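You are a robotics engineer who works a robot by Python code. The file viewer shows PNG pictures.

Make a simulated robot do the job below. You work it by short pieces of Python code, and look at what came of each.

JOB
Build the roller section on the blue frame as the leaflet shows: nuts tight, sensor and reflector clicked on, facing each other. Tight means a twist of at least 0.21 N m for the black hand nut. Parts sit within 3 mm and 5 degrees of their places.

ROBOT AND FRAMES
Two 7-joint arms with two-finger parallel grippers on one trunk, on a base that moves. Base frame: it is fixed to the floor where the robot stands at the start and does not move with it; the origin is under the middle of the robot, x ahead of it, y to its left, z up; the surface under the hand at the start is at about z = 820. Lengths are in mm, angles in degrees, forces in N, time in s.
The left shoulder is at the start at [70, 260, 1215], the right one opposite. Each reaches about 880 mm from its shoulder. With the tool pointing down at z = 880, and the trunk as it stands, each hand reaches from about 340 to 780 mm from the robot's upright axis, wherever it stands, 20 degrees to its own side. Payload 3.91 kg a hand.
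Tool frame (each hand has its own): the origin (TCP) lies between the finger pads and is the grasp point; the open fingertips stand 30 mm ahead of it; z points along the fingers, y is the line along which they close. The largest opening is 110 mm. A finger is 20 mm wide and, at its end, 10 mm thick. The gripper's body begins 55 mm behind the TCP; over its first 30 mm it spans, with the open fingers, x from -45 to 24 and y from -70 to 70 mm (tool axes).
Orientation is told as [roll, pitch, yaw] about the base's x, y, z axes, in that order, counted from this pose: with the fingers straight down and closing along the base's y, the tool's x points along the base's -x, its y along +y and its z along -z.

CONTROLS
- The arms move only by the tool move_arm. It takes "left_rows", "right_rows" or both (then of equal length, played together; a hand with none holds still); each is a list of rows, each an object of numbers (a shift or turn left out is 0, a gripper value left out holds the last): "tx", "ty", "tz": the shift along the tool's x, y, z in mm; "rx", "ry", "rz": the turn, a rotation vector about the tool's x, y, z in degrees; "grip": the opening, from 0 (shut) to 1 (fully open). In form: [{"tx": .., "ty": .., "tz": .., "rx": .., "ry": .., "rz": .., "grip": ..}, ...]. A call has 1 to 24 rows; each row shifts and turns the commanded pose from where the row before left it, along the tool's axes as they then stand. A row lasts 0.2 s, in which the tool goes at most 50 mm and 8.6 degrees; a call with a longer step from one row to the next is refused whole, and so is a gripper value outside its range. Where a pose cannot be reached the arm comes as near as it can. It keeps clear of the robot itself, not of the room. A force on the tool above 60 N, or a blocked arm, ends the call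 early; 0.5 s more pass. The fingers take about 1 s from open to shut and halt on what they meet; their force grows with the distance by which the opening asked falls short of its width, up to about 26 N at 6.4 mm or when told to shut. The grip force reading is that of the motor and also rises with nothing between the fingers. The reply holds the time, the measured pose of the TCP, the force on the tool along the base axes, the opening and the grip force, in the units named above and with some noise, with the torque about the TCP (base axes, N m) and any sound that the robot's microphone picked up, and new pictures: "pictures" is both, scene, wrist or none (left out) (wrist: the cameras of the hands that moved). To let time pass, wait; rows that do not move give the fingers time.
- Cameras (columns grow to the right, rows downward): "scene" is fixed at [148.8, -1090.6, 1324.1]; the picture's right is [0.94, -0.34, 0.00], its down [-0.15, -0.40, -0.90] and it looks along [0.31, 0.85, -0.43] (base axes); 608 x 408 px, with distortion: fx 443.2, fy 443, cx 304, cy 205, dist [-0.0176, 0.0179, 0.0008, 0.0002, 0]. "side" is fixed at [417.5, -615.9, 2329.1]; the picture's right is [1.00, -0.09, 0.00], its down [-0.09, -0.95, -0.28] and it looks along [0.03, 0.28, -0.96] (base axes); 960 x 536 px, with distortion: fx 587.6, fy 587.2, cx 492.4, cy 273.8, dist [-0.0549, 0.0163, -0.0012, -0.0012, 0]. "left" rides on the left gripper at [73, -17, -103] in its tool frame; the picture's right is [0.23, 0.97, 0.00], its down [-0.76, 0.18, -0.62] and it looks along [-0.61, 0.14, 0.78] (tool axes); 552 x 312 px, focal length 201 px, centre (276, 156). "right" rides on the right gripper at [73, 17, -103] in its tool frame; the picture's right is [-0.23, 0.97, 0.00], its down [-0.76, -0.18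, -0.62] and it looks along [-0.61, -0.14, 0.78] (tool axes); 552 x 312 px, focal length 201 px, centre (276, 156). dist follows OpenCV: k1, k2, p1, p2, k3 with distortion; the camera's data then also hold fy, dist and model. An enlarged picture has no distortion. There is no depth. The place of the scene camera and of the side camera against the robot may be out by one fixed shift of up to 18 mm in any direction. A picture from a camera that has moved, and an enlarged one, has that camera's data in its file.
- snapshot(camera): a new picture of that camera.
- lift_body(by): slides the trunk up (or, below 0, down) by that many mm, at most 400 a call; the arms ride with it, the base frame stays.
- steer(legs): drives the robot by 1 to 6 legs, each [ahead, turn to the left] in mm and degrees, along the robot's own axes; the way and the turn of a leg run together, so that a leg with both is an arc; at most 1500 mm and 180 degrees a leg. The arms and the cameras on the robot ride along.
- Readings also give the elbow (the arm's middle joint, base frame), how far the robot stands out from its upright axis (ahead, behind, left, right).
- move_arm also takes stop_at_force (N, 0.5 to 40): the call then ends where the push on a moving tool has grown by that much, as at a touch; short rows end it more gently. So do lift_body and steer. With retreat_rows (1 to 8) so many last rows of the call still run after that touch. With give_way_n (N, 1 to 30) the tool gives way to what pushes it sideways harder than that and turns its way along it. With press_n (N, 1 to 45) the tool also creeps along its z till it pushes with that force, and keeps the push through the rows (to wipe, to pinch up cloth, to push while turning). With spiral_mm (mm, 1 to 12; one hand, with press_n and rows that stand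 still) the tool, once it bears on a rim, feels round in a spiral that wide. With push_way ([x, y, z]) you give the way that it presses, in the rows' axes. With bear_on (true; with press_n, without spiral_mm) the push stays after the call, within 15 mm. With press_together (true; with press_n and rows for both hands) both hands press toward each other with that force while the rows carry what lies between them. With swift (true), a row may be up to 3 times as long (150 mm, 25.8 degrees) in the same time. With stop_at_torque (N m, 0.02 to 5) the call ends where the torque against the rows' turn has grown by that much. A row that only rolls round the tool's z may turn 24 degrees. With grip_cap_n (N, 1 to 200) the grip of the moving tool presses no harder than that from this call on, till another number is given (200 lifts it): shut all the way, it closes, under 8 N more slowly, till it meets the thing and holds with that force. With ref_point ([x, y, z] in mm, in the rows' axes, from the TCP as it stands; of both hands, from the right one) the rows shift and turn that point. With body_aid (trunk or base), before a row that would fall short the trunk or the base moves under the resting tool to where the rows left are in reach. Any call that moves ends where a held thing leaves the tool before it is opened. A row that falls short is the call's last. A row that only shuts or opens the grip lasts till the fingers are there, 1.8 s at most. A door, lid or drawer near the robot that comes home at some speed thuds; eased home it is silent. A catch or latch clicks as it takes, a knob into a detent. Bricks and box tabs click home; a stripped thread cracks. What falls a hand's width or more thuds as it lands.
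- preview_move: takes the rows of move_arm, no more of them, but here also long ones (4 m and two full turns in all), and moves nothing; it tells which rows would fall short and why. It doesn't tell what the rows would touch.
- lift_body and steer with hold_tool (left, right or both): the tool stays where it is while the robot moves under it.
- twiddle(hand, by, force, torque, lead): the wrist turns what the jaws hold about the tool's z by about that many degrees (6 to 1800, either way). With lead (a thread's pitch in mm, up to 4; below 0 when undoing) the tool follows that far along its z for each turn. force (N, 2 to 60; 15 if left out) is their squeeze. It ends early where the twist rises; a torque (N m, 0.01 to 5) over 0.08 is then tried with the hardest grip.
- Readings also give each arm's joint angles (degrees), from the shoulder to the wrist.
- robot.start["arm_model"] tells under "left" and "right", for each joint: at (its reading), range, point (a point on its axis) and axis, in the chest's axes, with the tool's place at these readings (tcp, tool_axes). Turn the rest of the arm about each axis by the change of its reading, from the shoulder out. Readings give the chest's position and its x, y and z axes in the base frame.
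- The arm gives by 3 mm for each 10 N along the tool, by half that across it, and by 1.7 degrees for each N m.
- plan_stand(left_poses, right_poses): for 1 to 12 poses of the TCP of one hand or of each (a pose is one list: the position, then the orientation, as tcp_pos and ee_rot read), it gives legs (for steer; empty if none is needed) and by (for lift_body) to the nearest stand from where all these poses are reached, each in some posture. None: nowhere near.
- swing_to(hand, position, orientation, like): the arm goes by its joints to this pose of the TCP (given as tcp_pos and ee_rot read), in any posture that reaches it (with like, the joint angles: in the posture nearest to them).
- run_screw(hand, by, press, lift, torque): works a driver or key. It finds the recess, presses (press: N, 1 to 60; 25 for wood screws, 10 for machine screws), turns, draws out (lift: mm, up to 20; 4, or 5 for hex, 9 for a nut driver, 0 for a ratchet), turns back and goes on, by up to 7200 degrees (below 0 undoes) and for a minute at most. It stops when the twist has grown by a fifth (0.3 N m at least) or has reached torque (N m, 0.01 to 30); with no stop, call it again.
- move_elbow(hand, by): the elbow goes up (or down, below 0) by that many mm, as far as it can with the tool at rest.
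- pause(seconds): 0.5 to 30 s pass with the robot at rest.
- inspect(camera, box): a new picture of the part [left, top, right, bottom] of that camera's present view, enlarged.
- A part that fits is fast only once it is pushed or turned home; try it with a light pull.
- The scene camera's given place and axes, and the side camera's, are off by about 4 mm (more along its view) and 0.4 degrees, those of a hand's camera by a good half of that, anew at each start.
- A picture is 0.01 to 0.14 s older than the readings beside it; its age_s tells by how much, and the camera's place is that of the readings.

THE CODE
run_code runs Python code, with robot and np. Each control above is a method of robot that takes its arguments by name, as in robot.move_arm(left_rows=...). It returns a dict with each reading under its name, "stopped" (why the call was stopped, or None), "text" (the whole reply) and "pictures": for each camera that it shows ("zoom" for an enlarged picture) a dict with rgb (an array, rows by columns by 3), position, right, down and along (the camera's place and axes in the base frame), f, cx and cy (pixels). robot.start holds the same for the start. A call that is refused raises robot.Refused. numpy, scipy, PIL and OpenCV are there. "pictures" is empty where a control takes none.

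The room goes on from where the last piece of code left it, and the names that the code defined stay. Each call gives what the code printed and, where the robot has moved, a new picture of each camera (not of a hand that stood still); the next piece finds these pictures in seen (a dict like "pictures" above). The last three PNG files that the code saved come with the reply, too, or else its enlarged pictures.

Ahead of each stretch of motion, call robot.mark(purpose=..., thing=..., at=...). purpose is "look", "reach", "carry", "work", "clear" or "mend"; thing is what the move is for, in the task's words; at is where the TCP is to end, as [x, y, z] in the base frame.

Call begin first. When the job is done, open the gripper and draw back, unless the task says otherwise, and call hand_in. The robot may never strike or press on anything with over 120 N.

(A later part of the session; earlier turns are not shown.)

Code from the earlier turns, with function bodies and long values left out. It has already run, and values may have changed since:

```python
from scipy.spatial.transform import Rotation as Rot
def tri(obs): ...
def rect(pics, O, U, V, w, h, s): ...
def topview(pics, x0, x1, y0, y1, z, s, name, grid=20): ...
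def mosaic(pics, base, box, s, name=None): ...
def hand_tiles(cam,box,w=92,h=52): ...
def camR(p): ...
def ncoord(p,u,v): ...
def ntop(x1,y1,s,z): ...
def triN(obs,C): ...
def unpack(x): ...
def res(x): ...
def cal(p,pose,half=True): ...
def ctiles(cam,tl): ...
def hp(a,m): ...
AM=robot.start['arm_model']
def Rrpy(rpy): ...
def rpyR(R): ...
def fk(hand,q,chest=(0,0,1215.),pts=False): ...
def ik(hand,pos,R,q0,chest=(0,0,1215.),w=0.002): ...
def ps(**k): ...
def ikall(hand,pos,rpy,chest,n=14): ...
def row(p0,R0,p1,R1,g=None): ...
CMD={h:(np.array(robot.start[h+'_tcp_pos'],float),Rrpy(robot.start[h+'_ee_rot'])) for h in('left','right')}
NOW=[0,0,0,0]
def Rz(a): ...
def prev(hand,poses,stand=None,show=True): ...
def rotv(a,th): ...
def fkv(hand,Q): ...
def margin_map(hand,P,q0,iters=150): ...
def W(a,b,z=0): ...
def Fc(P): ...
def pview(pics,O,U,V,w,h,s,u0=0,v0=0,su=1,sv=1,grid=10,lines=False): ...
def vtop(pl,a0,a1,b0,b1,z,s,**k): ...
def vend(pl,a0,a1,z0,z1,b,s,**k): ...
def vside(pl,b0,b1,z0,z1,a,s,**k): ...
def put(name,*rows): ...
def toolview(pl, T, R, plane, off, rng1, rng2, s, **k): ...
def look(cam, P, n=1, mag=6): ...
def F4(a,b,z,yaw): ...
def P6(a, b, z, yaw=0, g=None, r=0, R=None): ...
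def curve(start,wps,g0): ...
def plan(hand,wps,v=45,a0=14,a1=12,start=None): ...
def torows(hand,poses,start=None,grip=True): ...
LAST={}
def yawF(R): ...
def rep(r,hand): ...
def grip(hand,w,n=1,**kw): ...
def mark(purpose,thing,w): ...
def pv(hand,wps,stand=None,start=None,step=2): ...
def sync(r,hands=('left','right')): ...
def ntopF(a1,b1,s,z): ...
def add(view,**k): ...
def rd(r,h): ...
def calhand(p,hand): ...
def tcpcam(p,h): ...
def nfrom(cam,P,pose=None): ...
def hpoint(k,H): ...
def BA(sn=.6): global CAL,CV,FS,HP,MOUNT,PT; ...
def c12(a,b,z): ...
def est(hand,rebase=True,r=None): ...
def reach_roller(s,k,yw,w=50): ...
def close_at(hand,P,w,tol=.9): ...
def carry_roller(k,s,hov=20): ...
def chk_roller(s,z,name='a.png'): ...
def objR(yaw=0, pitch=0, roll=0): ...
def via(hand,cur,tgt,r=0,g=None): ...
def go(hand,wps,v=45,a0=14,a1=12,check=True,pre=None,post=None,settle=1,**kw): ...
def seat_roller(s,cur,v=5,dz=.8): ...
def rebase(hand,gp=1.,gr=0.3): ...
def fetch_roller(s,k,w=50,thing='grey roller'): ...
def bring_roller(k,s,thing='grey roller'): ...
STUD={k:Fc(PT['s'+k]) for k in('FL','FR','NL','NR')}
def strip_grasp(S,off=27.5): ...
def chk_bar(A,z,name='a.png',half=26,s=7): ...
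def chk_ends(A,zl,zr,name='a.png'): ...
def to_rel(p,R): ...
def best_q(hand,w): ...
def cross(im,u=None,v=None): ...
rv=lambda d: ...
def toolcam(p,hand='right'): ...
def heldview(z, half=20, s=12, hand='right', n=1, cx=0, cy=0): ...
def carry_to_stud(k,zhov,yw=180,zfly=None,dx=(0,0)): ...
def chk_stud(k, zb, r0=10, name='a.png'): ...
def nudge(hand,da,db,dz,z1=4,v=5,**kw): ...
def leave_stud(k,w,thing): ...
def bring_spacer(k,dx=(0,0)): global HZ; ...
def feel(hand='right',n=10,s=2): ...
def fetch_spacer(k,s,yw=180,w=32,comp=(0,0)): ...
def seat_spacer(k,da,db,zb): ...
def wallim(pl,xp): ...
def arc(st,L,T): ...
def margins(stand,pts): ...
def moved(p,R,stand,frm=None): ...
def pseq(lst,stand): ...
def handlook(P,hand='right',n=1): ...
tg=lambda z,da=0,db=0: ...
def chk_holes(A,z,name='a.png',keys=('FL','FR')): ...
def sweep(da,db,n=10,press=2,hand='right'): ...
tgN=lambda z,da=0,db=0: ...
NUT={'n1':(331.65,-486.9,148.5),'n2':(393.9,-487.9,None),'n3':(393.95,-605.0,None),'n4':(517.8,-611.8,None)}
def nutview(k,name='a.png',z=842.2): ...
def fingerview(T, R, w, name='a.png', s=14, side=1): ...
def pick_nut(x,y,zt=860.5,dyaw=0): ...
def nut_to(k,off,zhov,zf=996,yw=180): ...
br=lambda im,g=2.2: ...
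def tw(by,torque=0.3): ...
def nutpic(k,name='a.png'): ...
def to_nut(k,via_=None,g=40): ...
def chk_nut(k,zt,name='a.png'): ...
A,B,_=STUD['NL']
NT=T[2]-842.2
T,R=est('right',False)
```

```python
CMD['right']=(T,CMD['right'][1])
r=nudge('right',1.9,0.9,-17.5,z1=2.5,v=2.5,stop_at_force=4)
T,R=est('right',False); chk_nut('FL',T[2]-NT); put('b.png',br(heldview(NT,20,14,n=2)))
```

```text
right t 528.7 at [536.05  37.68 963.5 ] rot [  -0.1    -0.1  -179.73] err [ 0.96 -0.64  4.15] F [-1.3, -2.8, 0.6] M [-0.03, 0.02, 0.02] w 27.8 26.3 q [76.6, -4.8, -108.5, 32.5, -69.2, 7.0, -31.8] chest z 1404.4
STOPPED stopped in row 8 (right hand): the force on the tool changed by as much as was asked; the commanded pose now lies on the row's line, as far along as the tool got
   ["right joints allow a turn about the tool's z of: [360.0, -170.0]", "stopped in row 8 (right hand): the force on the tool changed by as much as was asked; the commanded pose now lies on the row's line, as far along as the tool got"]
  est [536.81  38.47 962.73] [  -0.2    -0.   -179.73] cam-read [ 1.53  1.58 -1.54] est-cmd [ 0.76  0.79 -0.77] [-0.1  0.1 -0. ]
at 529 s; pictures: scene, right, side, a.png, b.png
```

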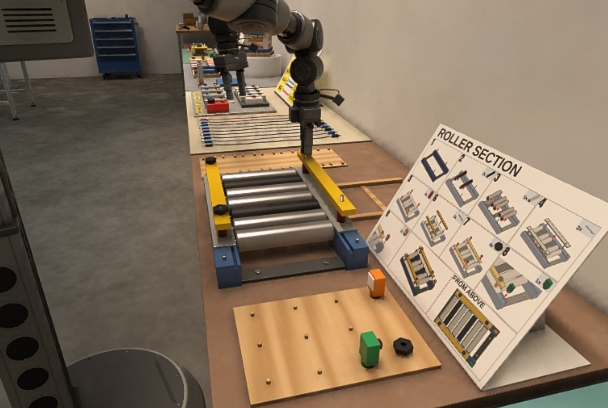

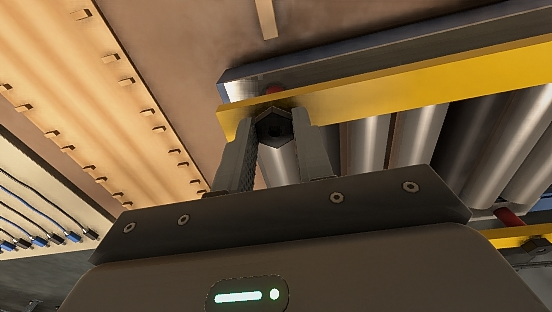

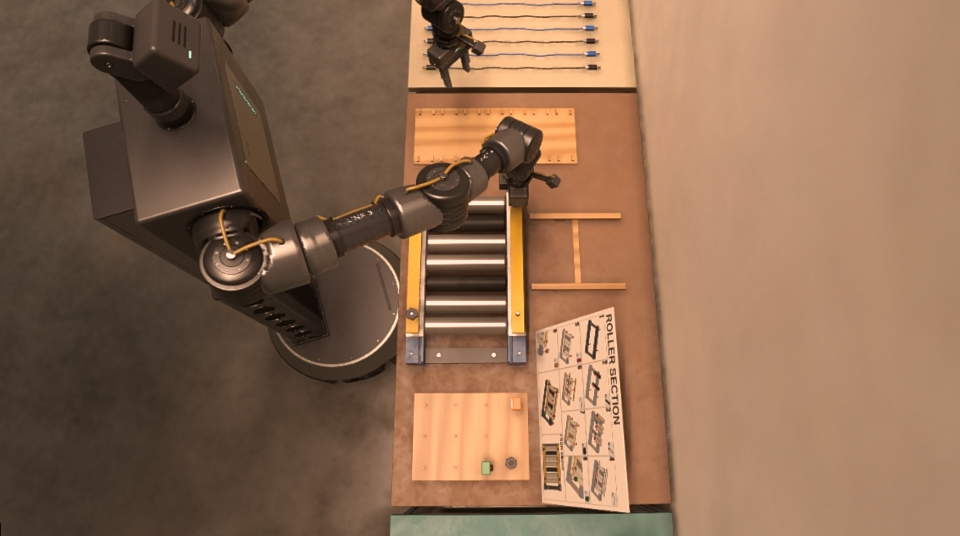

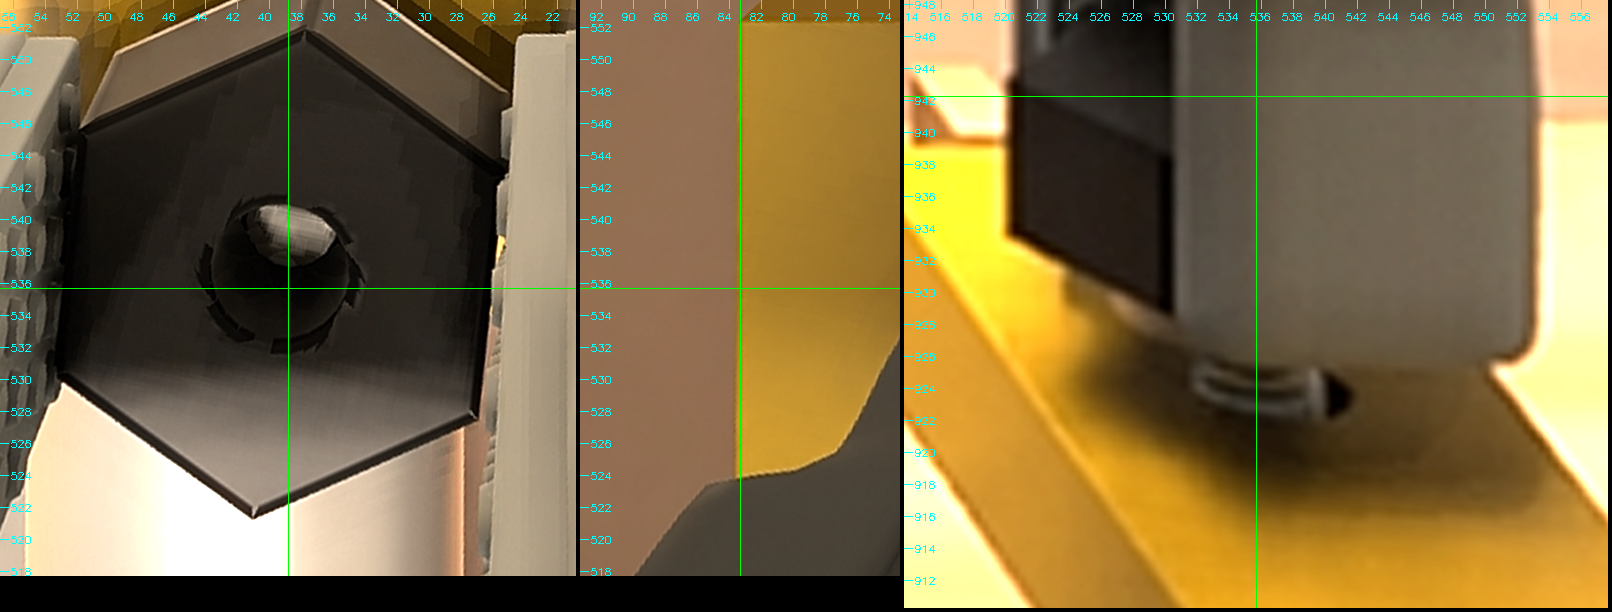

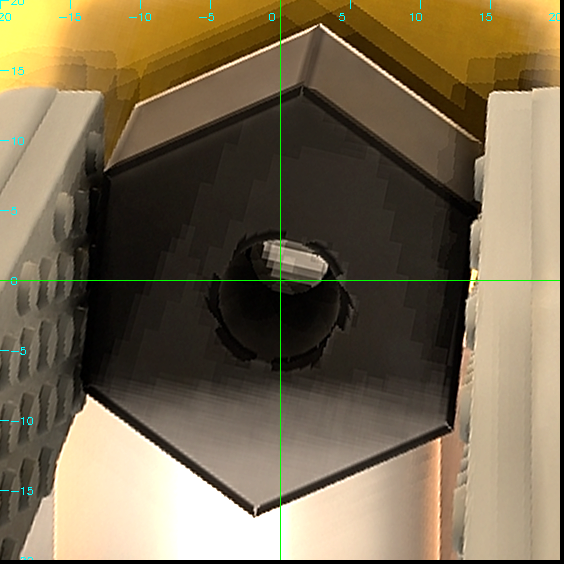

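```python
mark('work','black hand nut',P6(536,38.5,958))
r=tw(1800)
if not r['stopped'] and abs(Fc(r['right_tcp_pos'])[2]-959.5)<2.5:
    r=tw(900)
nutpic('FL')
```

```text
right t 592.0 at [537.2   38.28 957.6 ] rot [  -0.3    -0.9  -130.33] err [ 1.15  0.6  -5.9 ] F [0.5, -0.2, 0.7] M [-0.01, 0.0, -0.01] w 43.9 0.1 q [46.3, -16.4, -16.8, 41.6, 55.1, -91.8, 116.2] chest z 1404.2
   ['left_mean force: [0.09, 0.07, -0.02]', 'right_mean force: [0.0, 0.6, -0.53]', 'fingers rolled: 1210.0', 'strokes: 7']
[278.4, -119.3, 1175.8]
right t 625.6 at [535.47  38.54 957.  ] rot [ 0.    0.9  21.57] err [-1.73  0.25 -0.6 ] F [0.2, 0.4, -0.6] M [-0.01, -0.01, -0.01] w 43.6 0.0 q [40.4, -10.8, -11.1, 55.0, -4.7, -97.5, 16.1] chest z 1404.2
STOPPED the twist at the wrist rose to the torque asked for
   ['left_mean force: [0.06, 0.02, -0.68]', 'right_mean force: [0.11, 0.25, -0.01]', 'fingers rolled: 261.0', 'strokes: 4']
[269.0, -156.6, 1138.9]
  est [535.39  38.78 957.21] [ 0.03  0.91 21.61] cam-read [-0.17  0.49  0.42] est-cmd [-0.08  0.24  0.21] [0.03 0.01 0.04]
at 626 s; pictures: scene, right, side, a.png
```

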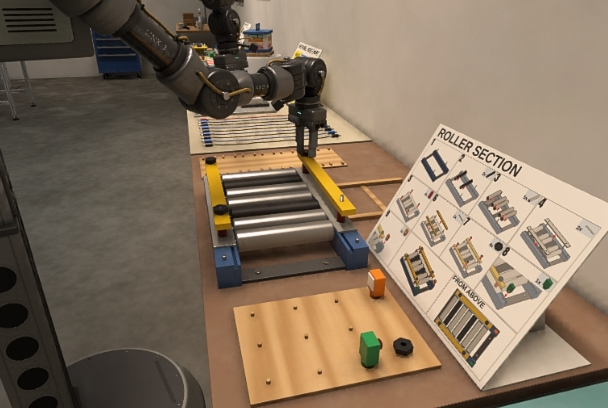

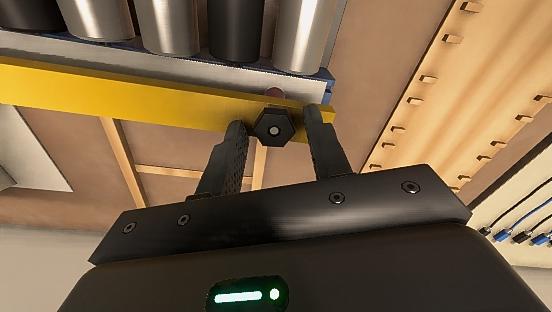

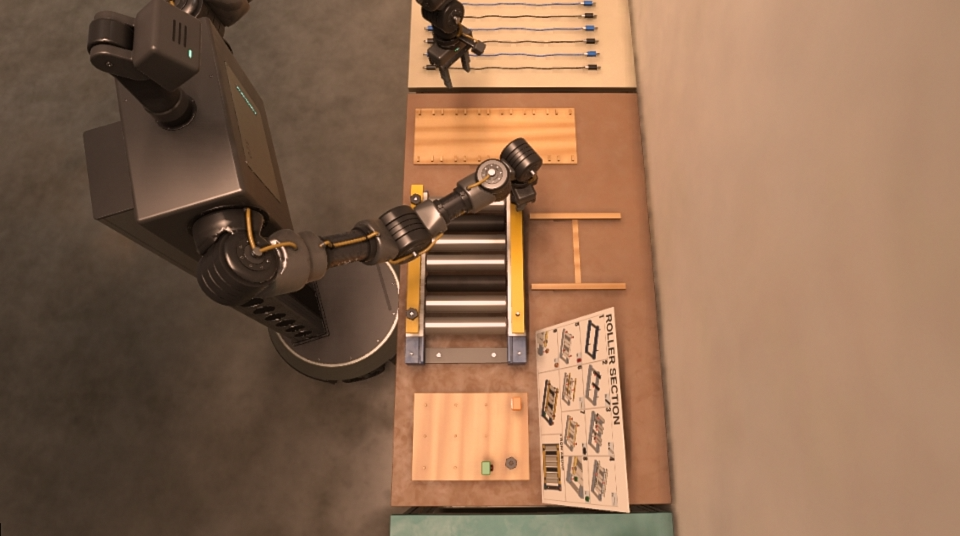

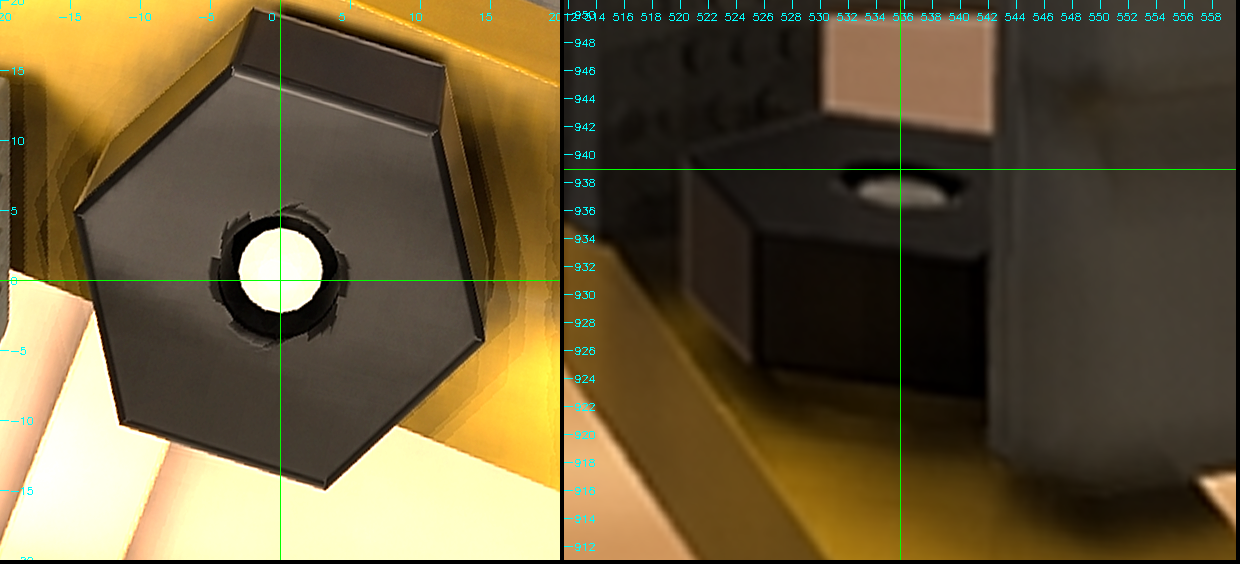

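```python
print(r['text'])
rebase('right',1,.6); p=Fc(CMD['right'][0]); a,b,_=NUT['n4']
for yw in(21.8,81.8,141.8,201.8):
    y0=21.6
    wps=[P6(p[0],p[1],982,g=44,R=CMD['right'][1],r=8),P6(485,-385,980,y0*.3+yw*.7,g=40,r=70),P6(a,b,925,yw,g=40,r=18),P6(a,b,861,yw,g=40)]
    print('--',yw); pv('right',wps)
    for y2 in (0,180):
        if abs(y2-yw)<100:
            print('  on',y2); pseq(wps+[P6(a,b,930,yw),P6(525,-350,998,y2),P6(535.4,-262,998,y2),P6(535.4,-262,957,y2),P6(535.4,-262,985,y2),P6(457,-622,940,y2),P6(457,-622,875,y2),P6(457,-622,930,y2),P6(274.4,-350,965,y2),P6(274.4,-350,915,y2),P6(274.4,-350,965,y2),P6(532,-473,930,y2),P6(532,-473,875,y2),P6(540,-350,960,y2),P6(540,-350,915,y2)],NOW)
```

```text
time: 625.6
left_tcp_pos: [413.4, 302.2, 1060.0]
left_ee_rot: [0.2, 8.0, 131.7]
left_ft_force: [0.1, -0.7, 0.1]
left_mean force: [0.06, 0.02, -0.68]
left_moment: [0.03, 0.01, 0.0]
left_width: 55.9
left_finger_force: 0.0
left_joint angles: [94.5, 30.1, -117.0, 89.0, -57.4, 4.8, -91.6]
left_elbow: [212.2, 453.0, 1417.5]
right_tcp_pos: [536.8, -8.0, 957.0]
right_ee_rot: [0.0, 0.9, 16.6]
right_ft_force: [0.2, 0.4, -0.6]
right_mean force: [0.11, 0.25, -0.01]
right_moment: [-0.01, -0.01, -0.01]
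right_width: 43.6
right_finger_force: 0.0
right_joint angles: [40.4, -10.8, -11.1, 55.0, -4.7, -97.5, 16.1]
right_elbow: [269.0, -156.6, 1138.9]
trunk travel left (down, up): [-915.0, 25.0]
robot x, y, heading: [-100.8, -52.6, 12.6]
stands out: [681.0, 284.0, 508.0, 327.0]
chest position: [-96.1, -53.2, 1404.2]
chest axes: [[0.9754, 0.2206, -0.0002], [-0.2206, 0.9754, -0.0001], [0.0002, 0.0001, 1.0]]
fingers rolled: 261.0
strokes: 4
stopped: the twist at the wrist rose to the torque asked for
  est [535.39  38.78 957.21] [ 0.03  0.91 21.61] cam-read [-0.17  0.49  0.42] est-cmd [-0.08  0.24  0.21] [0.03 0.01 0.04]
-- 21.8
every row is in reach
  on 0
every row is in reach
-- 81.8
every row is in reach
  on 0
every row is in reach
  on 180
every row is in reach
-- 141.8
every row is in reach
  on 180
every row is in reach
-- 201.8
every row is in reach
  on 180
every row is in reach
at 626 s; pictures: scene, side
```

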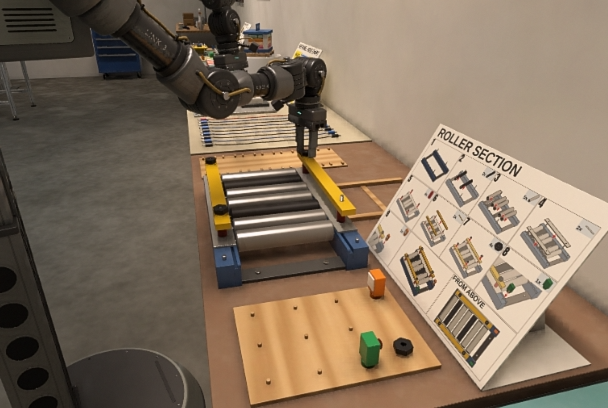

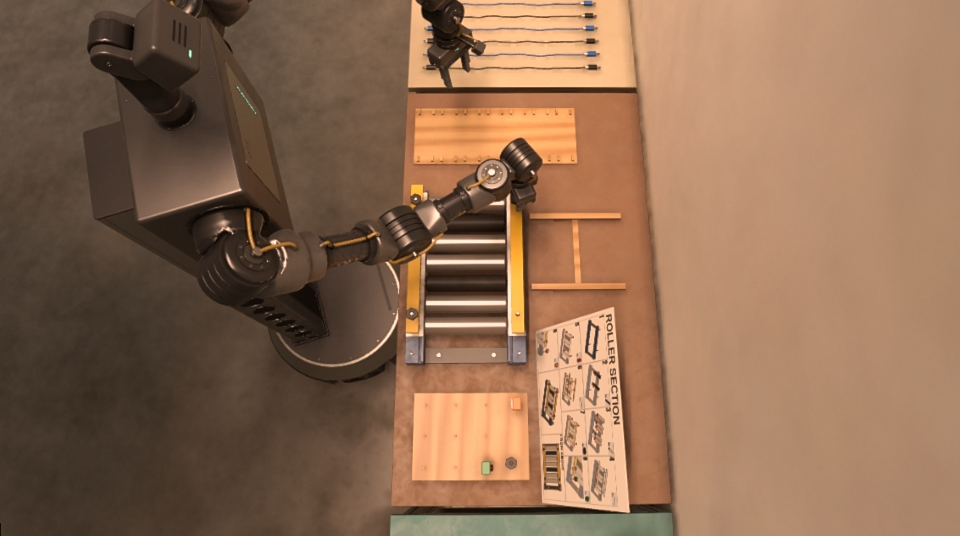

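```python
NUT['n4']=(517.8,-611.8,21.8)
r=to_nut('n4',via_=[P6(495,-385,980,21.8,g=40,r=70)]); print(r['right_elbow']); T,R=nutview('n4')
A,B,_=STUD['FL']
put('b.png',[cross(br(vend(look('scene',W(A,B,933),n=3),A-24,A+24,905,951,B,14,grid=2),1.6),None,(951-937.7)*14)])
```

```text
est [535.39  38.78 957.21] [ 0.03  0.91 21.61] cam-read [-0.17  0.49  0.42] est-cmd [0. 0. 0.] [0.01 0.   0.02]
Traceback (most recent call last):
  File "code142", line 2, in <module>
    r=to_nut('n4',via_=[P6(495,-385,980,21.8,g=40,r=70)]); print(r['right_elbow']); T,R=nutview('n4')
  File "code129", line 6, in to_nut
    return go('right',[P6(p[0],p[1],980,g=GRIP['right'],R=CMD['right'][1],r=8)]+mid+[P6(a,b,925,yw,g=g,r=18),P6(a,b,882,yw,g=g)])
  File "code29", line 17, in go
    assert t.startswith('every row'),t
           ~~~~~~~~~~~~^^^^^^^^^^^^^
AssertionError: right hand would fall short: row 5, 6, 7, 8, 9, 10, 11, 12, 13, 14, 15, 16, 17 (row 5: the arm would meet the robot's body; short by 41.0 mm and 0.0 degrees; another posture of the arm reaches the last pose; with body_aid the robot looks for a place from which the rows are in reach)
at 626 s; pictures: scene, side
```

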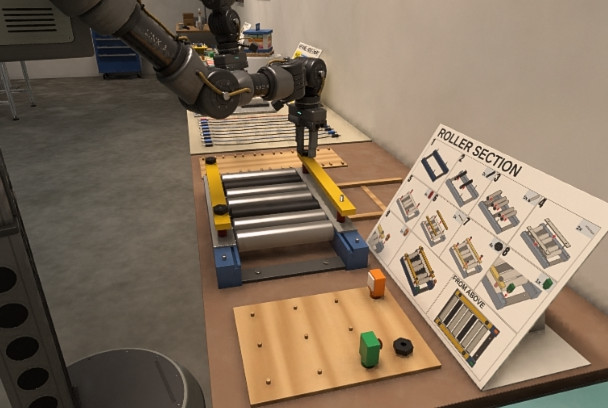

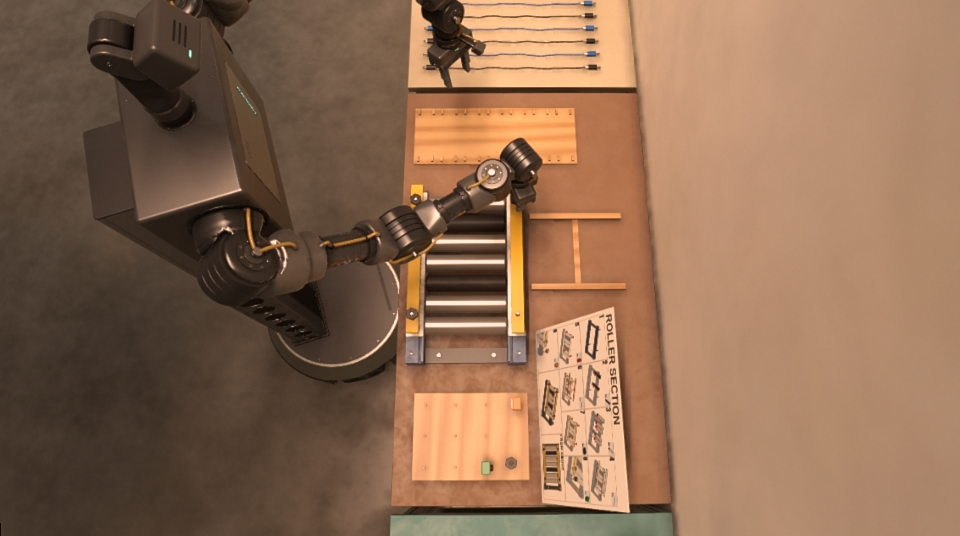

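```python
def pvrows(wps,v=45,a0=14,a1=12):
    poses=plan('right',wps,v,a0,a1); rows=torows('right',poses)
    t=robot.preview_move(right_rows=rows[:24])['text']; print(len(rows),t[:260]); return rows
p=Fc(CMD['right'][0]); a,b,_=NUT['n4']
for yw,ym in((81.8,75),(141.8,120),(141.8,141.8),(201.8,160),(-38.2,-38),(-98.2,-90)):
    print('--',yw,ym)
    pvrows([P6(p[0],p[1],980,g=44,R=CMD['right'][1],r=8),P6(510,-385,980,ym,g=40,r=70),P6(a,b,925,yw,g=40,r=18),P6(a,b,882,yw,g=40)])
```

```text
-- 81.8 75
20 right hand would fall short: row 4, 5, 6, 7, 8, 9, 10, 11, 12, 13, 14, 15, 16, 17 (row 4: the arm would meet the robot's body; short by 10.0 mm and 1.0 degrees; another posture of the arm reaches the last pose; with body_aid the robot looks for a place from wh
-- 141.8 120
23 right hand would fall short: row 5, 6, 7, 8, 9, 10, 11, 12, 13, 14, 15, 16, 17, 18, 19, 20 (row 5: the arm would meet the robot's body; short by 32.0 mm and 7.0 degrees; another posture of the arm reaches the last pose; with body_aid the robot looks for a plac
-- 141.8 141.8
25 right hand would fall short: row 5, 6, 7, 8, 9, 10, 11, 12, 13, 14, 15, 16, 17, 18, 19, 20, 21, 22 (row 5: the arm would meet the robot's body; short by 27.0 mm and 8.0 degrees; another posture of the arm reaches the last pose; with body_aid the robot looks fo
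-- 201.8 160
28 right hand would fall short: row 5, 6, 7, 8, 9, 10, 11, 12, 13, 14, 15, 16, 17, 18, 19, 20, 21, 22, 23, 24 (row 5: the arm would meet the robot's body; short by 23.0 mm and 8.0 degrees; another posture of the arm reaches the last pose; with body_aid the robot 
-- -38.2 -38
20 right hand would fall short: row 9 (row 9: joint 6 at its end (1 is at the shoulder); short by 21.0 mm and 3.0 degrees; another posture of the arm reaches the last pose; with body_aid the robot looks for a place from which the rows are in reach)
-- -98.2 -90
24 right hand would fall short: row 13 (row 13: joint 6 at its end (1 is at the shoulder); short by 29.0 mm and 8.0 degrees; another posture of the arm reaches the last pose; with body_aid the robot looks for a place from which the rows are in reach)
at 626 s; pictures: scene, side
```

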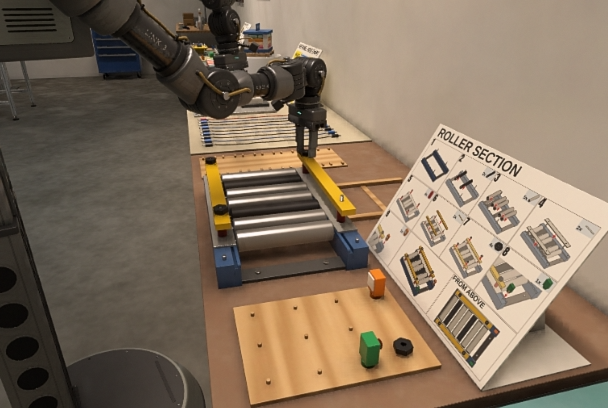

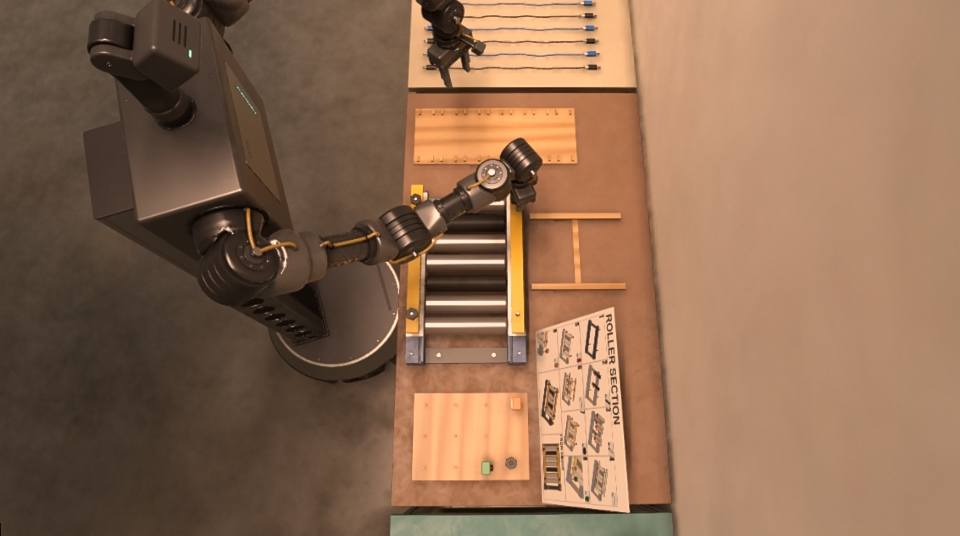

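```python
def relq(w):
    D=Rz(-NOW[2]); return D@(w['p']-[NOW[0],NOW[1],NOW[3]+1215]),D@w['R']
def worldq(q):
    T,R,P=fk('right',q,(0,0,0),True); D=Rz(NOW[2]); o=np.array([NOW[0],NOW[1],NOW[3]+1215])
    return D@T+o,D@R,[D@p+o for p,_ in P]
NOW[:]=[-96.1,-53.2,12.74,189.2]
qn=np.array(LAST['r']['right_joint angles'])
print(Fc(worldq(qn)[0]),yawF(worldq(qn)[1]))
qs,e=ik('right',*relq(P6(535.4,38.8,1000,21.6)),qn,(0,0,0),w=.05); print(np.round(qs),e)
def trace(qa,qb,n=10):
    for t in np.linspace(0,1,n+1):
        q=qa+(qb-qa)*t; T,R,P=worldq(q)
        print(round(t,1),'tip',np.round(Fc(T+R[:,2]*30)),'tilt',round(np.degrees(np.arccos(-R[2,2]))),'cam',np.round(Fc(T+R@[73,17,-103])),'wrist',np.round(Fc(P[5])),'elbow',np.round(Fc(P[3])),np.round(q[5:]))
for tgt in((470,-520,1000,81.8),(470,-520,1000,141.8),(500,-590,1000,141.8)):
    qe,e=ik('right',*relq(P6(*tgt)),np.array([75,60,-115,70,-45,0,0.]),(0,0,0),w=.02); print(tgt,np.round(qe),e); trace(qs,qe)
```

```text
[536.15  39.62 956.62] [ 0.07  0.92 21.69]
[  40.  -11.  -11.   63.   -5. -105.   16.] 0.012043935973376628
(470, -520, 1000, 81.8) [  82.   76. -110.   87.  -62.   -1.   37.] 0.006973718091688546
code145:13: RuntimeWarning: invalid value encountered in arccos
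  print(round(t,1),'tip',np.round(Fc(T+R[:,2]*30)),'tilt',round(np.degrees(np.arccos(-R[2,2]))),'cam',np.round(Fc(T+R@[73,17,-103])),'wrist',np.round(Fc(P[5])),'elbow',np.round(Fc(P[3])),np.round(q[5:]))
Traceback (most recent call last):
  File "code145", line 15, in <module>
    qe,e=ik('right',*relq(P6(*tgt)),np.array([75,60,-115,70,-45,0,0.]),(0,0,0),w=.02); print(tgt,np.round(qe),e); trace(qs,qe)
                                                                                                                  ~~~~~^^^^^^^
  File "code145", line 13, in trace
    print(round(t,1),'tip',np.round(Fc(T+R[:,2]*30)),'tilt',round(np.degrees(np.arccos(-R[2,2]))),'cam',np.round(Fc(T+R@[73,17,-103])),'wrist',np.round(Fc(P[5])),'elbow',np.round(Fc(P[3])),np.round(q[5:]))
                                                            ~~~~~^^^^^^^^^^^^^^^^^^^^^^^^^^^^^^^^
ValueError: cannot convert float NaN to integer
at 626 s; pictures: none, as the robot has not moved
```

```python
def trace(qa,qb,n=10):
    for t in np.linspace(0,1,n+1):
        q=qa+(qb-qa)*t; T,R,P=worldq(q)
        print(round(t,1),'tip',np.round(Fc(T+R[:,2]*30)),'tilt',round(np.degrees(np.arccos(min(1,-R[2,2])))),'cam',np.round(Fc(T+R@[73,17,-103])),'wrist',np.round(Fc(P[5])),'elbow',np.round(Fc(P[3])),np.round(q[5:]))
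for tgt in((470,-520,1000,81.8),(470,-520,1000,141.8),(400,-480,1000,141.8)):
    qe,e=ik('right',*relq(P6(*tgt)),np.array([75,60,-115,70,-45,0,0.]),(0,0,0),w=.02); print(tgt,np.round(qe),e); trace(qs,qe)
```

```text
(470, -520, 1000, 81.8) [  82.   76. -110.   87.  -62.   -1.   37.] 0.006973718091688546
0.0 tip [535.  39. 970.] tilt 0 cam [ 461.   28. 1103.] wrist [ 535.   39. 1190.] elbow [ 281. -133. 1142.] [-105.   16.]
0.1 tip [ 624.    8. 1012.] tilt 20 cam [ 512.   -5. 1114.] wrist [ 551.   19. 1219.] elbow [ 318. -176. 1155.] [-94.  18.]
0.2 tip [ 689.  -16. 1057.] tilt 36 cam [ 556.  -42. 1127.] wrist [ 562.   -5. 1236.] elbow [ 349. -221. 1174.] [-84.  20.]
0.3 tip [ 730.  -38. 1091.] tilt 47 cam [ 592.  -82. 1138.] wrist [ 570.  -37. 1242.] elbow [ 373. -268. 1199.] [-73.  22.]
0.4 tip [ 752.  -67. 1106.] tilt 53 cam [ 619. -130. 1145.] wrist [ 578.  -80. 1239.] elbow [ 389. -318. 1226.] [-63.  25.]
0.5 tip [ 757. -109. 1099.] tilt 53 cam [ 634. -188. 1145.] wrist [ 583. -134. 1232.] elbow [ 395. -368. 1256.] [-53.  27.]
0.6 tip [ 745. -172. 1075.] tilt 48 cam [ 636. -259. 1139.] wrist [ 584. -201. 1223.] elbow [ 391. -418. 1286.] [-42.  29.]
0.7 tip [ 714. -255. 1043.] tilt 39 cam [ 621. -340. 1129.] wrist [ 577. -277. 1214.] elbow [ 377. -467. 1315.] [-32.  31.]
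0.8 tip [ 658. -349. 1011.] tilt 28 cam [ 585. -429. 1118.] wrist [ 557. -359. 1206.] elbow [ 353. -514. 1340.] [-21.  33.]
0.9 tip [ 576. -443.  985.] tilt 14 cam [ 525. -515. 1109.] wrist [ 522. -443. 1198.] elbow [ 319. -557. 1362.] [-11.  35.]
1.0 tip [ 470. -520.  970.] tilt 0 cam [ 443. -590. 1103.] wrist [ 470. -520. 1190.] elbow [ 277. -594. 1377.] [-1. 37.]
(470, -520, 1000, 141.8) [  86.   75. -116.   87.  -60.    0.  -22.] 0.003827012794253143
0.0 tip [535.  39. 970.] tilt 0 cam [ 461.   28. 1103.] wrist [ 535.   39. 1190.] elbow [ 281. -133. 1142.] [-105.   16.]
0.1 tip [ 626.   11. 1016.] tilt 20 cam [ 515.  -10. 1118.] wrist [ 551.   22. 1222.] elbow [ 320. -175. 1157.] [-94.  12.]
0.2 tip [ 691.  -10. 1065.] tilt 37 cam [ 563.  -50. 1138.] wrist [ 561.   -0. 1241.] elbow [ 352. -219. 1178.] [-84.   9.]
0.3 tip [ 733.  -30. 1102.] tilt 48 cam [ 605.  -92. 1158.] wrist [ 569.  -30. 1248.] elbow [ 377. -266. 1205.] [-73.   5.]
0.4 tip [ 754.  -57. 1117.] tilt 54 cam [ 638. -137. 1174.] wrist [ 577.  -72. 1246.] elbow [ 393. -315. 1234.] [-63.   1.]
0.5 tip [ 759. -100. 1110.] tilt 54 cam [ 660. -190. 1182.] wrist [ 583. -127. 1239.] elbow [ 399. -365. 1265.] [-52.  -3.]
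0.6 tip [ 749. -164. 1085.] tilt 49 cam [ 671. -254. 1181.] wrist [ 585. -194. 1229.] elbow [ 395. -415. 1296.] [-42.  -7.]
0.7 tip [ 718. -250. 1051.] tilt 40 cam [ 666. -329. 1170.] wrist [ 579. -273. 1219.] elbow [ 381. -464. 1325.] [-31. -10.]
0.8 tip [ 663. -348. 1016.] tilt 28 cam [ 641. -413. 1152.] wrist [ 559. -357. 1210.] elbow [ 356. -511. 1350.] [-21. -14.]
0.9 tip [ 579. -443.  988.] tilt 15 cam [ 592. -500. 1129.] wrist [ 523. -442. 1201.] elbow [ 322. -555. 1370.] [-10. -18.]
1.0 tip [ 470. -520.  970.] tilt 0 cam [ 517. -579. 1103.] wrist [ 470. -520. 1190.] elbow [ 279. -593. 1382.] [  0. -22.]
(400, -480, 1000, 141.8) [  83.   81. -113.  107.  -61.   -9.  -11.] 0.00589377288404272
0.0 tip [535.  39. 970.] tilt 0 cam [ 461.   28. 1103.] wrist [ 535.   39. 1190.] elbow [ 281. -133. 1142.] [-105.   16.]
0.1 tip [ 627.    6. 1023.] tilt 21 cam [ 514.  -14. 1124.] wrist [ 550.   16. 1229.] elbow [ 320. -179. 1155.] [-95.  13.]
0.2 tip [ 690.  -18. 1080.] tilt 38 cam [ 559.  -55. 1149.] wrist [ 555.   -8. 1253.] elbow [ 352. -227. 1176.] [-86.  11.]
0.3 tip [ 725.  -37. 1123.] tilt 50 cam [ 594.  -96. 1172.] wrist [ 556.  -38. 1263.] elbow [ 376. -278. 1202.] [-76.   8.]
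0.4 tip [ 738.  -60. 1141.] tilt 57 cam [ 618. -140. 1189.] wrist [ 555.  -77. 1262.] elbow [ 390. -331. 1231.] [-67.   5.]
0.5 tip [ 734.  -96. 1133.] tilt 57 cam [ 631. -190. 1196.] wrist [ 552. -128. 1253.] elbow [ 393. -384. 1263.] [-57.   3.]
0.6 tip [ 714. -154. 1104.] tilt 52 cam [ 632. -249. 1191.] wrist [ 545. -191. 1240.] elbow [ 386. -437. 1294.] [-48.   0.]
0.7 tip [ 675. -232. 1064.] tilt 42 cam [ 618. -318. 1176.] wrist [ 529. -263. 1226.] elbow [ 367. -488. 1324.] [-38.  -3.]
0.8 tip [ 610. -323. 1023.] tilt 30 cam [ 584. -395. 1155.] wrist [ 501. -340. 1213.] elbow [ 337. -536. 1349.] [-28.  -5.]
0.9 tip [ 518. -411.  990.] tilt 16 cam [ 527. -472. 1130.] wrist [ 458. -415. 1202.] elbow [ 296. -578. 1369.] [-19.  -8.]
1.0 tip [ 400. -480.  970.] tilt 0 cam [ 447. -539. 1103.] wrist [ 400. -480. 1190.] elbow [ 247. -614. 1382.] [ -9. -11.]
at 626 s; pictures: none, as the robot has not moved
```

```python
def selfmotion(q,sgn,n=60,step=4.):
    lo,hi=np.array(AM['right']['range']).T; T0,R0=fk('right',q,(0,0,0)); prevn=None
    for i in range(n):
        T,R,P=fk('right',q,(0,0,0),True); J=np.array([np.r_[np.cross(a,T-p),300*a] for p,a in P]).T
        nv=np.linalg.svd(J)[2][-1]
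        if prevn is None: nv*=sgn*np.sign(nv[2])
        elif nv@prevn<0: nv=-nv
        prevn=nv; q=q+step*nv
        for _ in range(3):
            T,R,P=fk('right',q,(0,0,0),True); J=np.array([np.r_[np.cross(a,T-p),300*a] for p,a in P]).T
            q=q+np.degrees(np.linalg.pinv(J)@np.r_[T0-T,300*Rot.from_matrix(R0@R.T).as_rotvec()])
        bad=(q<lo)|(q>hi)
        if i%6==0 or bad.any(): print(i,np.round(q),np.round(Fc(worldq(q)[2][3])),'LIMIT' if bad.any() else '')
        if bad.any(): break
qs,e=ik('right',*relq(P6(535.4,38.8,978,21.6)),qn,(0,0,0),w=.05)
for s in(-1,1): print('dir',s); selfmotion(qs,s,80)
```

```text
dir -1
0 [  40.  -11.  -12.   60.   -2. -101.   14.] [ 279. -135. 1139.] 
6 [  40.  -11.  -17.   59.   17. -101.   -0.] [ 280. -132. 1141.] 
12 [  42.  -12.  -21.   56.   35. -101.  -15.] [ 283. -124. 1149.] 
18 [ 45. -13. -23.  50.  52. -99. -30.] [ 288. -109. 1164.] 
24 [ 48. -17. -19.  41.  66. -94. -45.] [ 292.  -87. 1187.] 
30 [ 52. -21.  -8.  33.  75. -84. -57.] [ 296.  -65. 1214.] 
34 [ 55. -23.   2.  29.  78. -75. -63.] [ 300.  -55. 1231.] LIMIT
dir 1
0 [  40.  -11.  -10.   60.   -8. -101.   19.] [ 280. -136. 1139.] 
6 [  41.  -11.   -5.   58.  -26. -101.   33.] [ 286. -135. 1145.] 
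12 [  44.  -11.   -1.   53.  -44. -100.   48.] [ 298. -135. 1156.] 
18 [ 47. -10.  -0.  46. -60. -97.  63.] [ 317. -138. 1175.] 
24 [ 53.  -7.  -6.  37. -72. -89.  77.] [ 341. -143. 1201.] 
30 [ 58.  -5. -19.  30. -78. -76.  88.] [ 360. -146. 1229.] 
36 [ 63.  -4. -35.  26. -80. -61.  95.] [ 371. -143. 1253.] 
42 [ 66.  -3. -51.  25. -81. -45. 102.] [ 377. -136. 1272.] 
48 [ 70.  -3. -68.  25. -80. -29. 108.] [ 379. -131. 1286.] 
54 [ 73.  -3. -84.  29. -78. -14. 116.] [ 382. -129. 1297.] 
60 [  76.   -3. -100.   35.  -74.   -0.  125.] [ 387. -130. 1311.] 
66 [  80.   -3. -115.   41.  -66.   11.  135.] [ 392. -130. 1329.] 
72 [  85.   -4. -129.   48.  -56.   21.  146.] [ 394. -127. 1351.] 
78 [  89.   -6. -142.   53.  -44.   27.  158.] [ 393. -119. 1372.]
at 626 s; pictures: none, as the robot has not moved
```

```python
p=Fc(CMD['right'][0]); w=P6(p[0],p[1],980,21.6,g=44)
mark('clear','black hand nut',w); r=go('right',[w],settle=0); print(r['right_elbow'])
q=np.array(r['right_joint angles']); T_,R_,P_=fk('right',q,(0,0,0),True); J=np.array([np.r_[np.cross(a,T_-p),300*a] for p,a in P_]).T
nv=np.linalg.svd(J)[2][-1]; nv*=-np.sign(nv[4]); grad=worldq(q+nv)[2][3][2]-worldq(q-nv)[2][3][2]; print('grad',grad)
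if grad>0.02:
    mark('reach','black hand nut',P6(*NUT['n4'][:2],861))
    r=robot.move_elbow(hand='right',by=185); rep(r,'right'); print(r['right_elbow'])
```

```text
right t 626.6 at [535.43  37.93 980.1 ] rot [ 0.1   0.2  21.67] err [ 0.03 -0.85  0.1 ] F [-0.1, -0.3, 0.1] M [-0.03, -0.01, 0.02] w 43.6 0.0 q [40.1, -10.9, -10.8, 60.1, -4.8, -101.5, 15.9] chest z 1404.2
   ["right joints allow a turn about the tool's z of: [180.0, -30.0]"]
[266.0, -158.4, 1138.5]
grad 0.12199254092888623
right t 629.0 at [534.99  38.29 981.4 ] rot [-0.1   0.   21.67] err [-0.4  -0.49  1.4 ] F [0.7, -0.4, 0.4] M [0.01, 0.0, 0.01] w 43.6 0.1 q [66.0, -3.4, -47.9, 24.8, -81.1, -48.0, 100.9] chest z 1403.9
   ['right hand out of reach, approached as far as the arm can: row 1']
[362.9, -167.9, 1269.4]
at 629 s; pictures: scene, right, side
```

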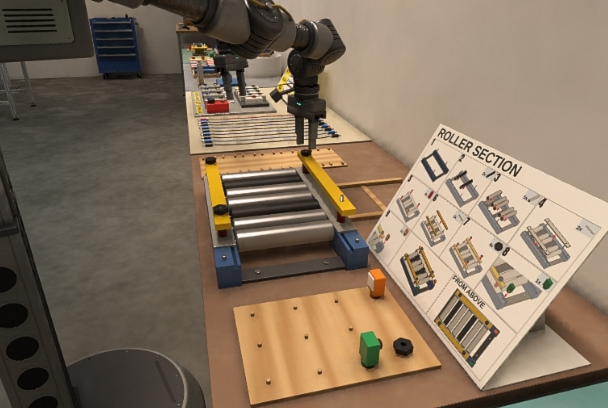

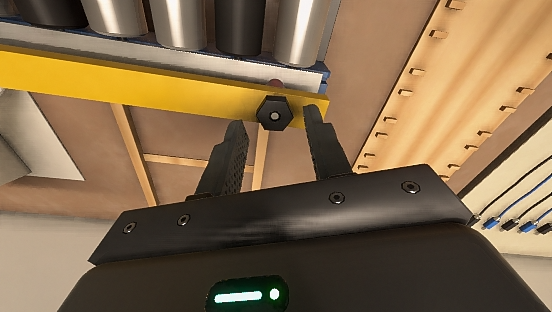

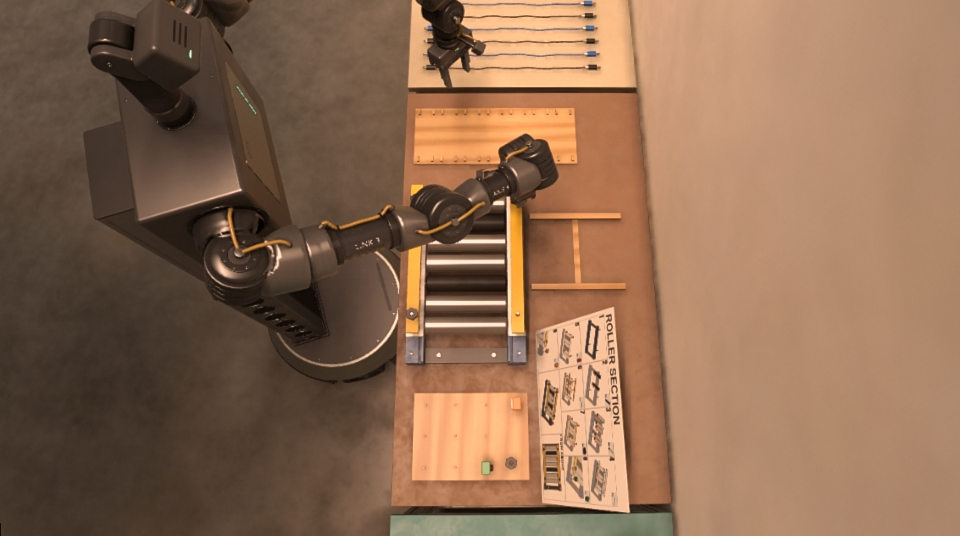

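```python
rebase('right',1,.6); p=Fc(CMD['right'][0]); a,b,_=NUT['n4']
for yw,ym in((21.8,21.8),(81.8,75),(141.8,120),(201.8,160)):
  for am in(510,545):
    print('--',yw,ym,am)
    pvrows([P6(am,-385,978,ym,g=40,r=70),P6(a,b,925,yw,g=40,r=18),P6(a,b,882,yw,g=40)])
```

```text
est [534.78  38.46 981.39] [-0.12  0.02 21.68] cam-read [-0.42  0.33 -0.01] est-cmd [-0.61 -0.32  1.39] [-0.12  0.02  0.08]
-- 21.8 21.8 510
19 every row is in reach
-- 21.8 21.8 545
19 every row is in reach
-- 81.8 75 510
19 every row is in reach
-- 81.8 75 545
19 every row is in reach
-- 141.8 120 510
22 every row is in reach
-- 141.8 120 545
22 every row is in reach
-- 201.8 160 510
28 every row is in reach
-- 201.8 160 545
28 every row is in reach
at 629 s; pictures: scene, side
```

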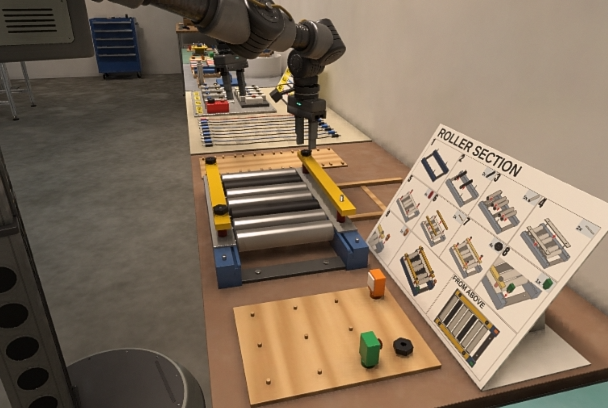

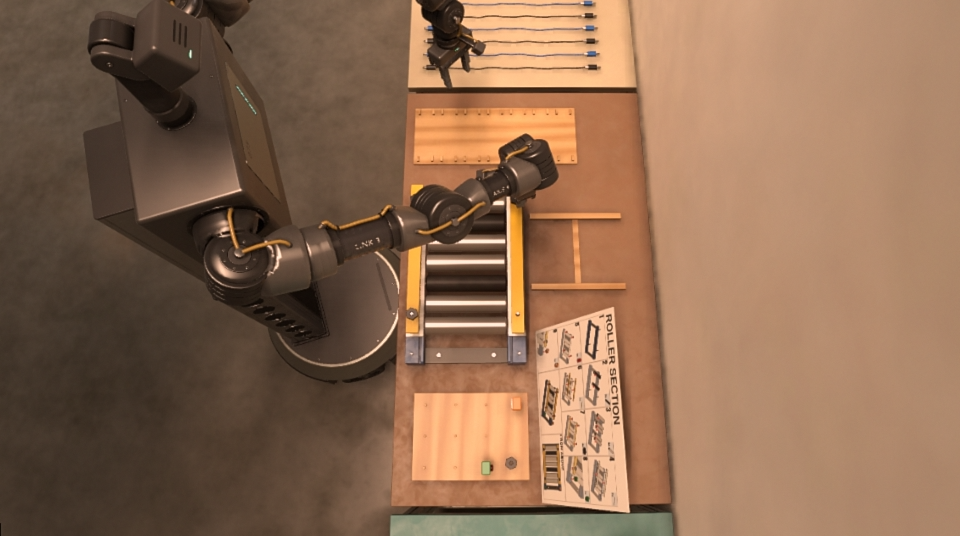

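```python
NUT['n4']=(517.8,-611.8,141.8); a,b,yw=NUT['n4']
r=go('right',[P6(510,-385,980,120,g=40,r=70),P6(a,b,925,yw,g=40,r=18),P6(a,b,883,yw,g=40)]); print(r['right_elbow']); T,R=nutview('n4')
A,B,_=STUD['FL']
put('b.png',[cross(br(vend(look('scene',W(A,B,933),n=3),A-24,A+24,905,951,B,14,grid=2),1.6),None,(951-937.7)*14)])
```

```text
right t 634.0 at [ 521.17 -610.75  878.2 ] rot [  0.1   -0.1  142.17] err [ 3.37  1.05 -4.8 ] F [-0.2, -0.5, 0.2] M [-0.02, 0.02, -0.01] w 40.5 0.1 q [62.6, 55.2, -123.2, 36.5, -38.0, 29.4, -33.5] chest z 1405.6
   ["right joints allow a turn about the tool's z of: [230.0, -150.0]"]
[291.0, -536.5, 1281.6]
  est [ 521.37 -610.57  878.38] [  0.06  -0.04 142.11] cam-read [0.39 0.35 0.37] est-cmd [ 3.57  1.23 -4.62] [ 0.06 -0.04  0.31]
at 634 s; pictures: scene, right, side, a.png, b.png
```

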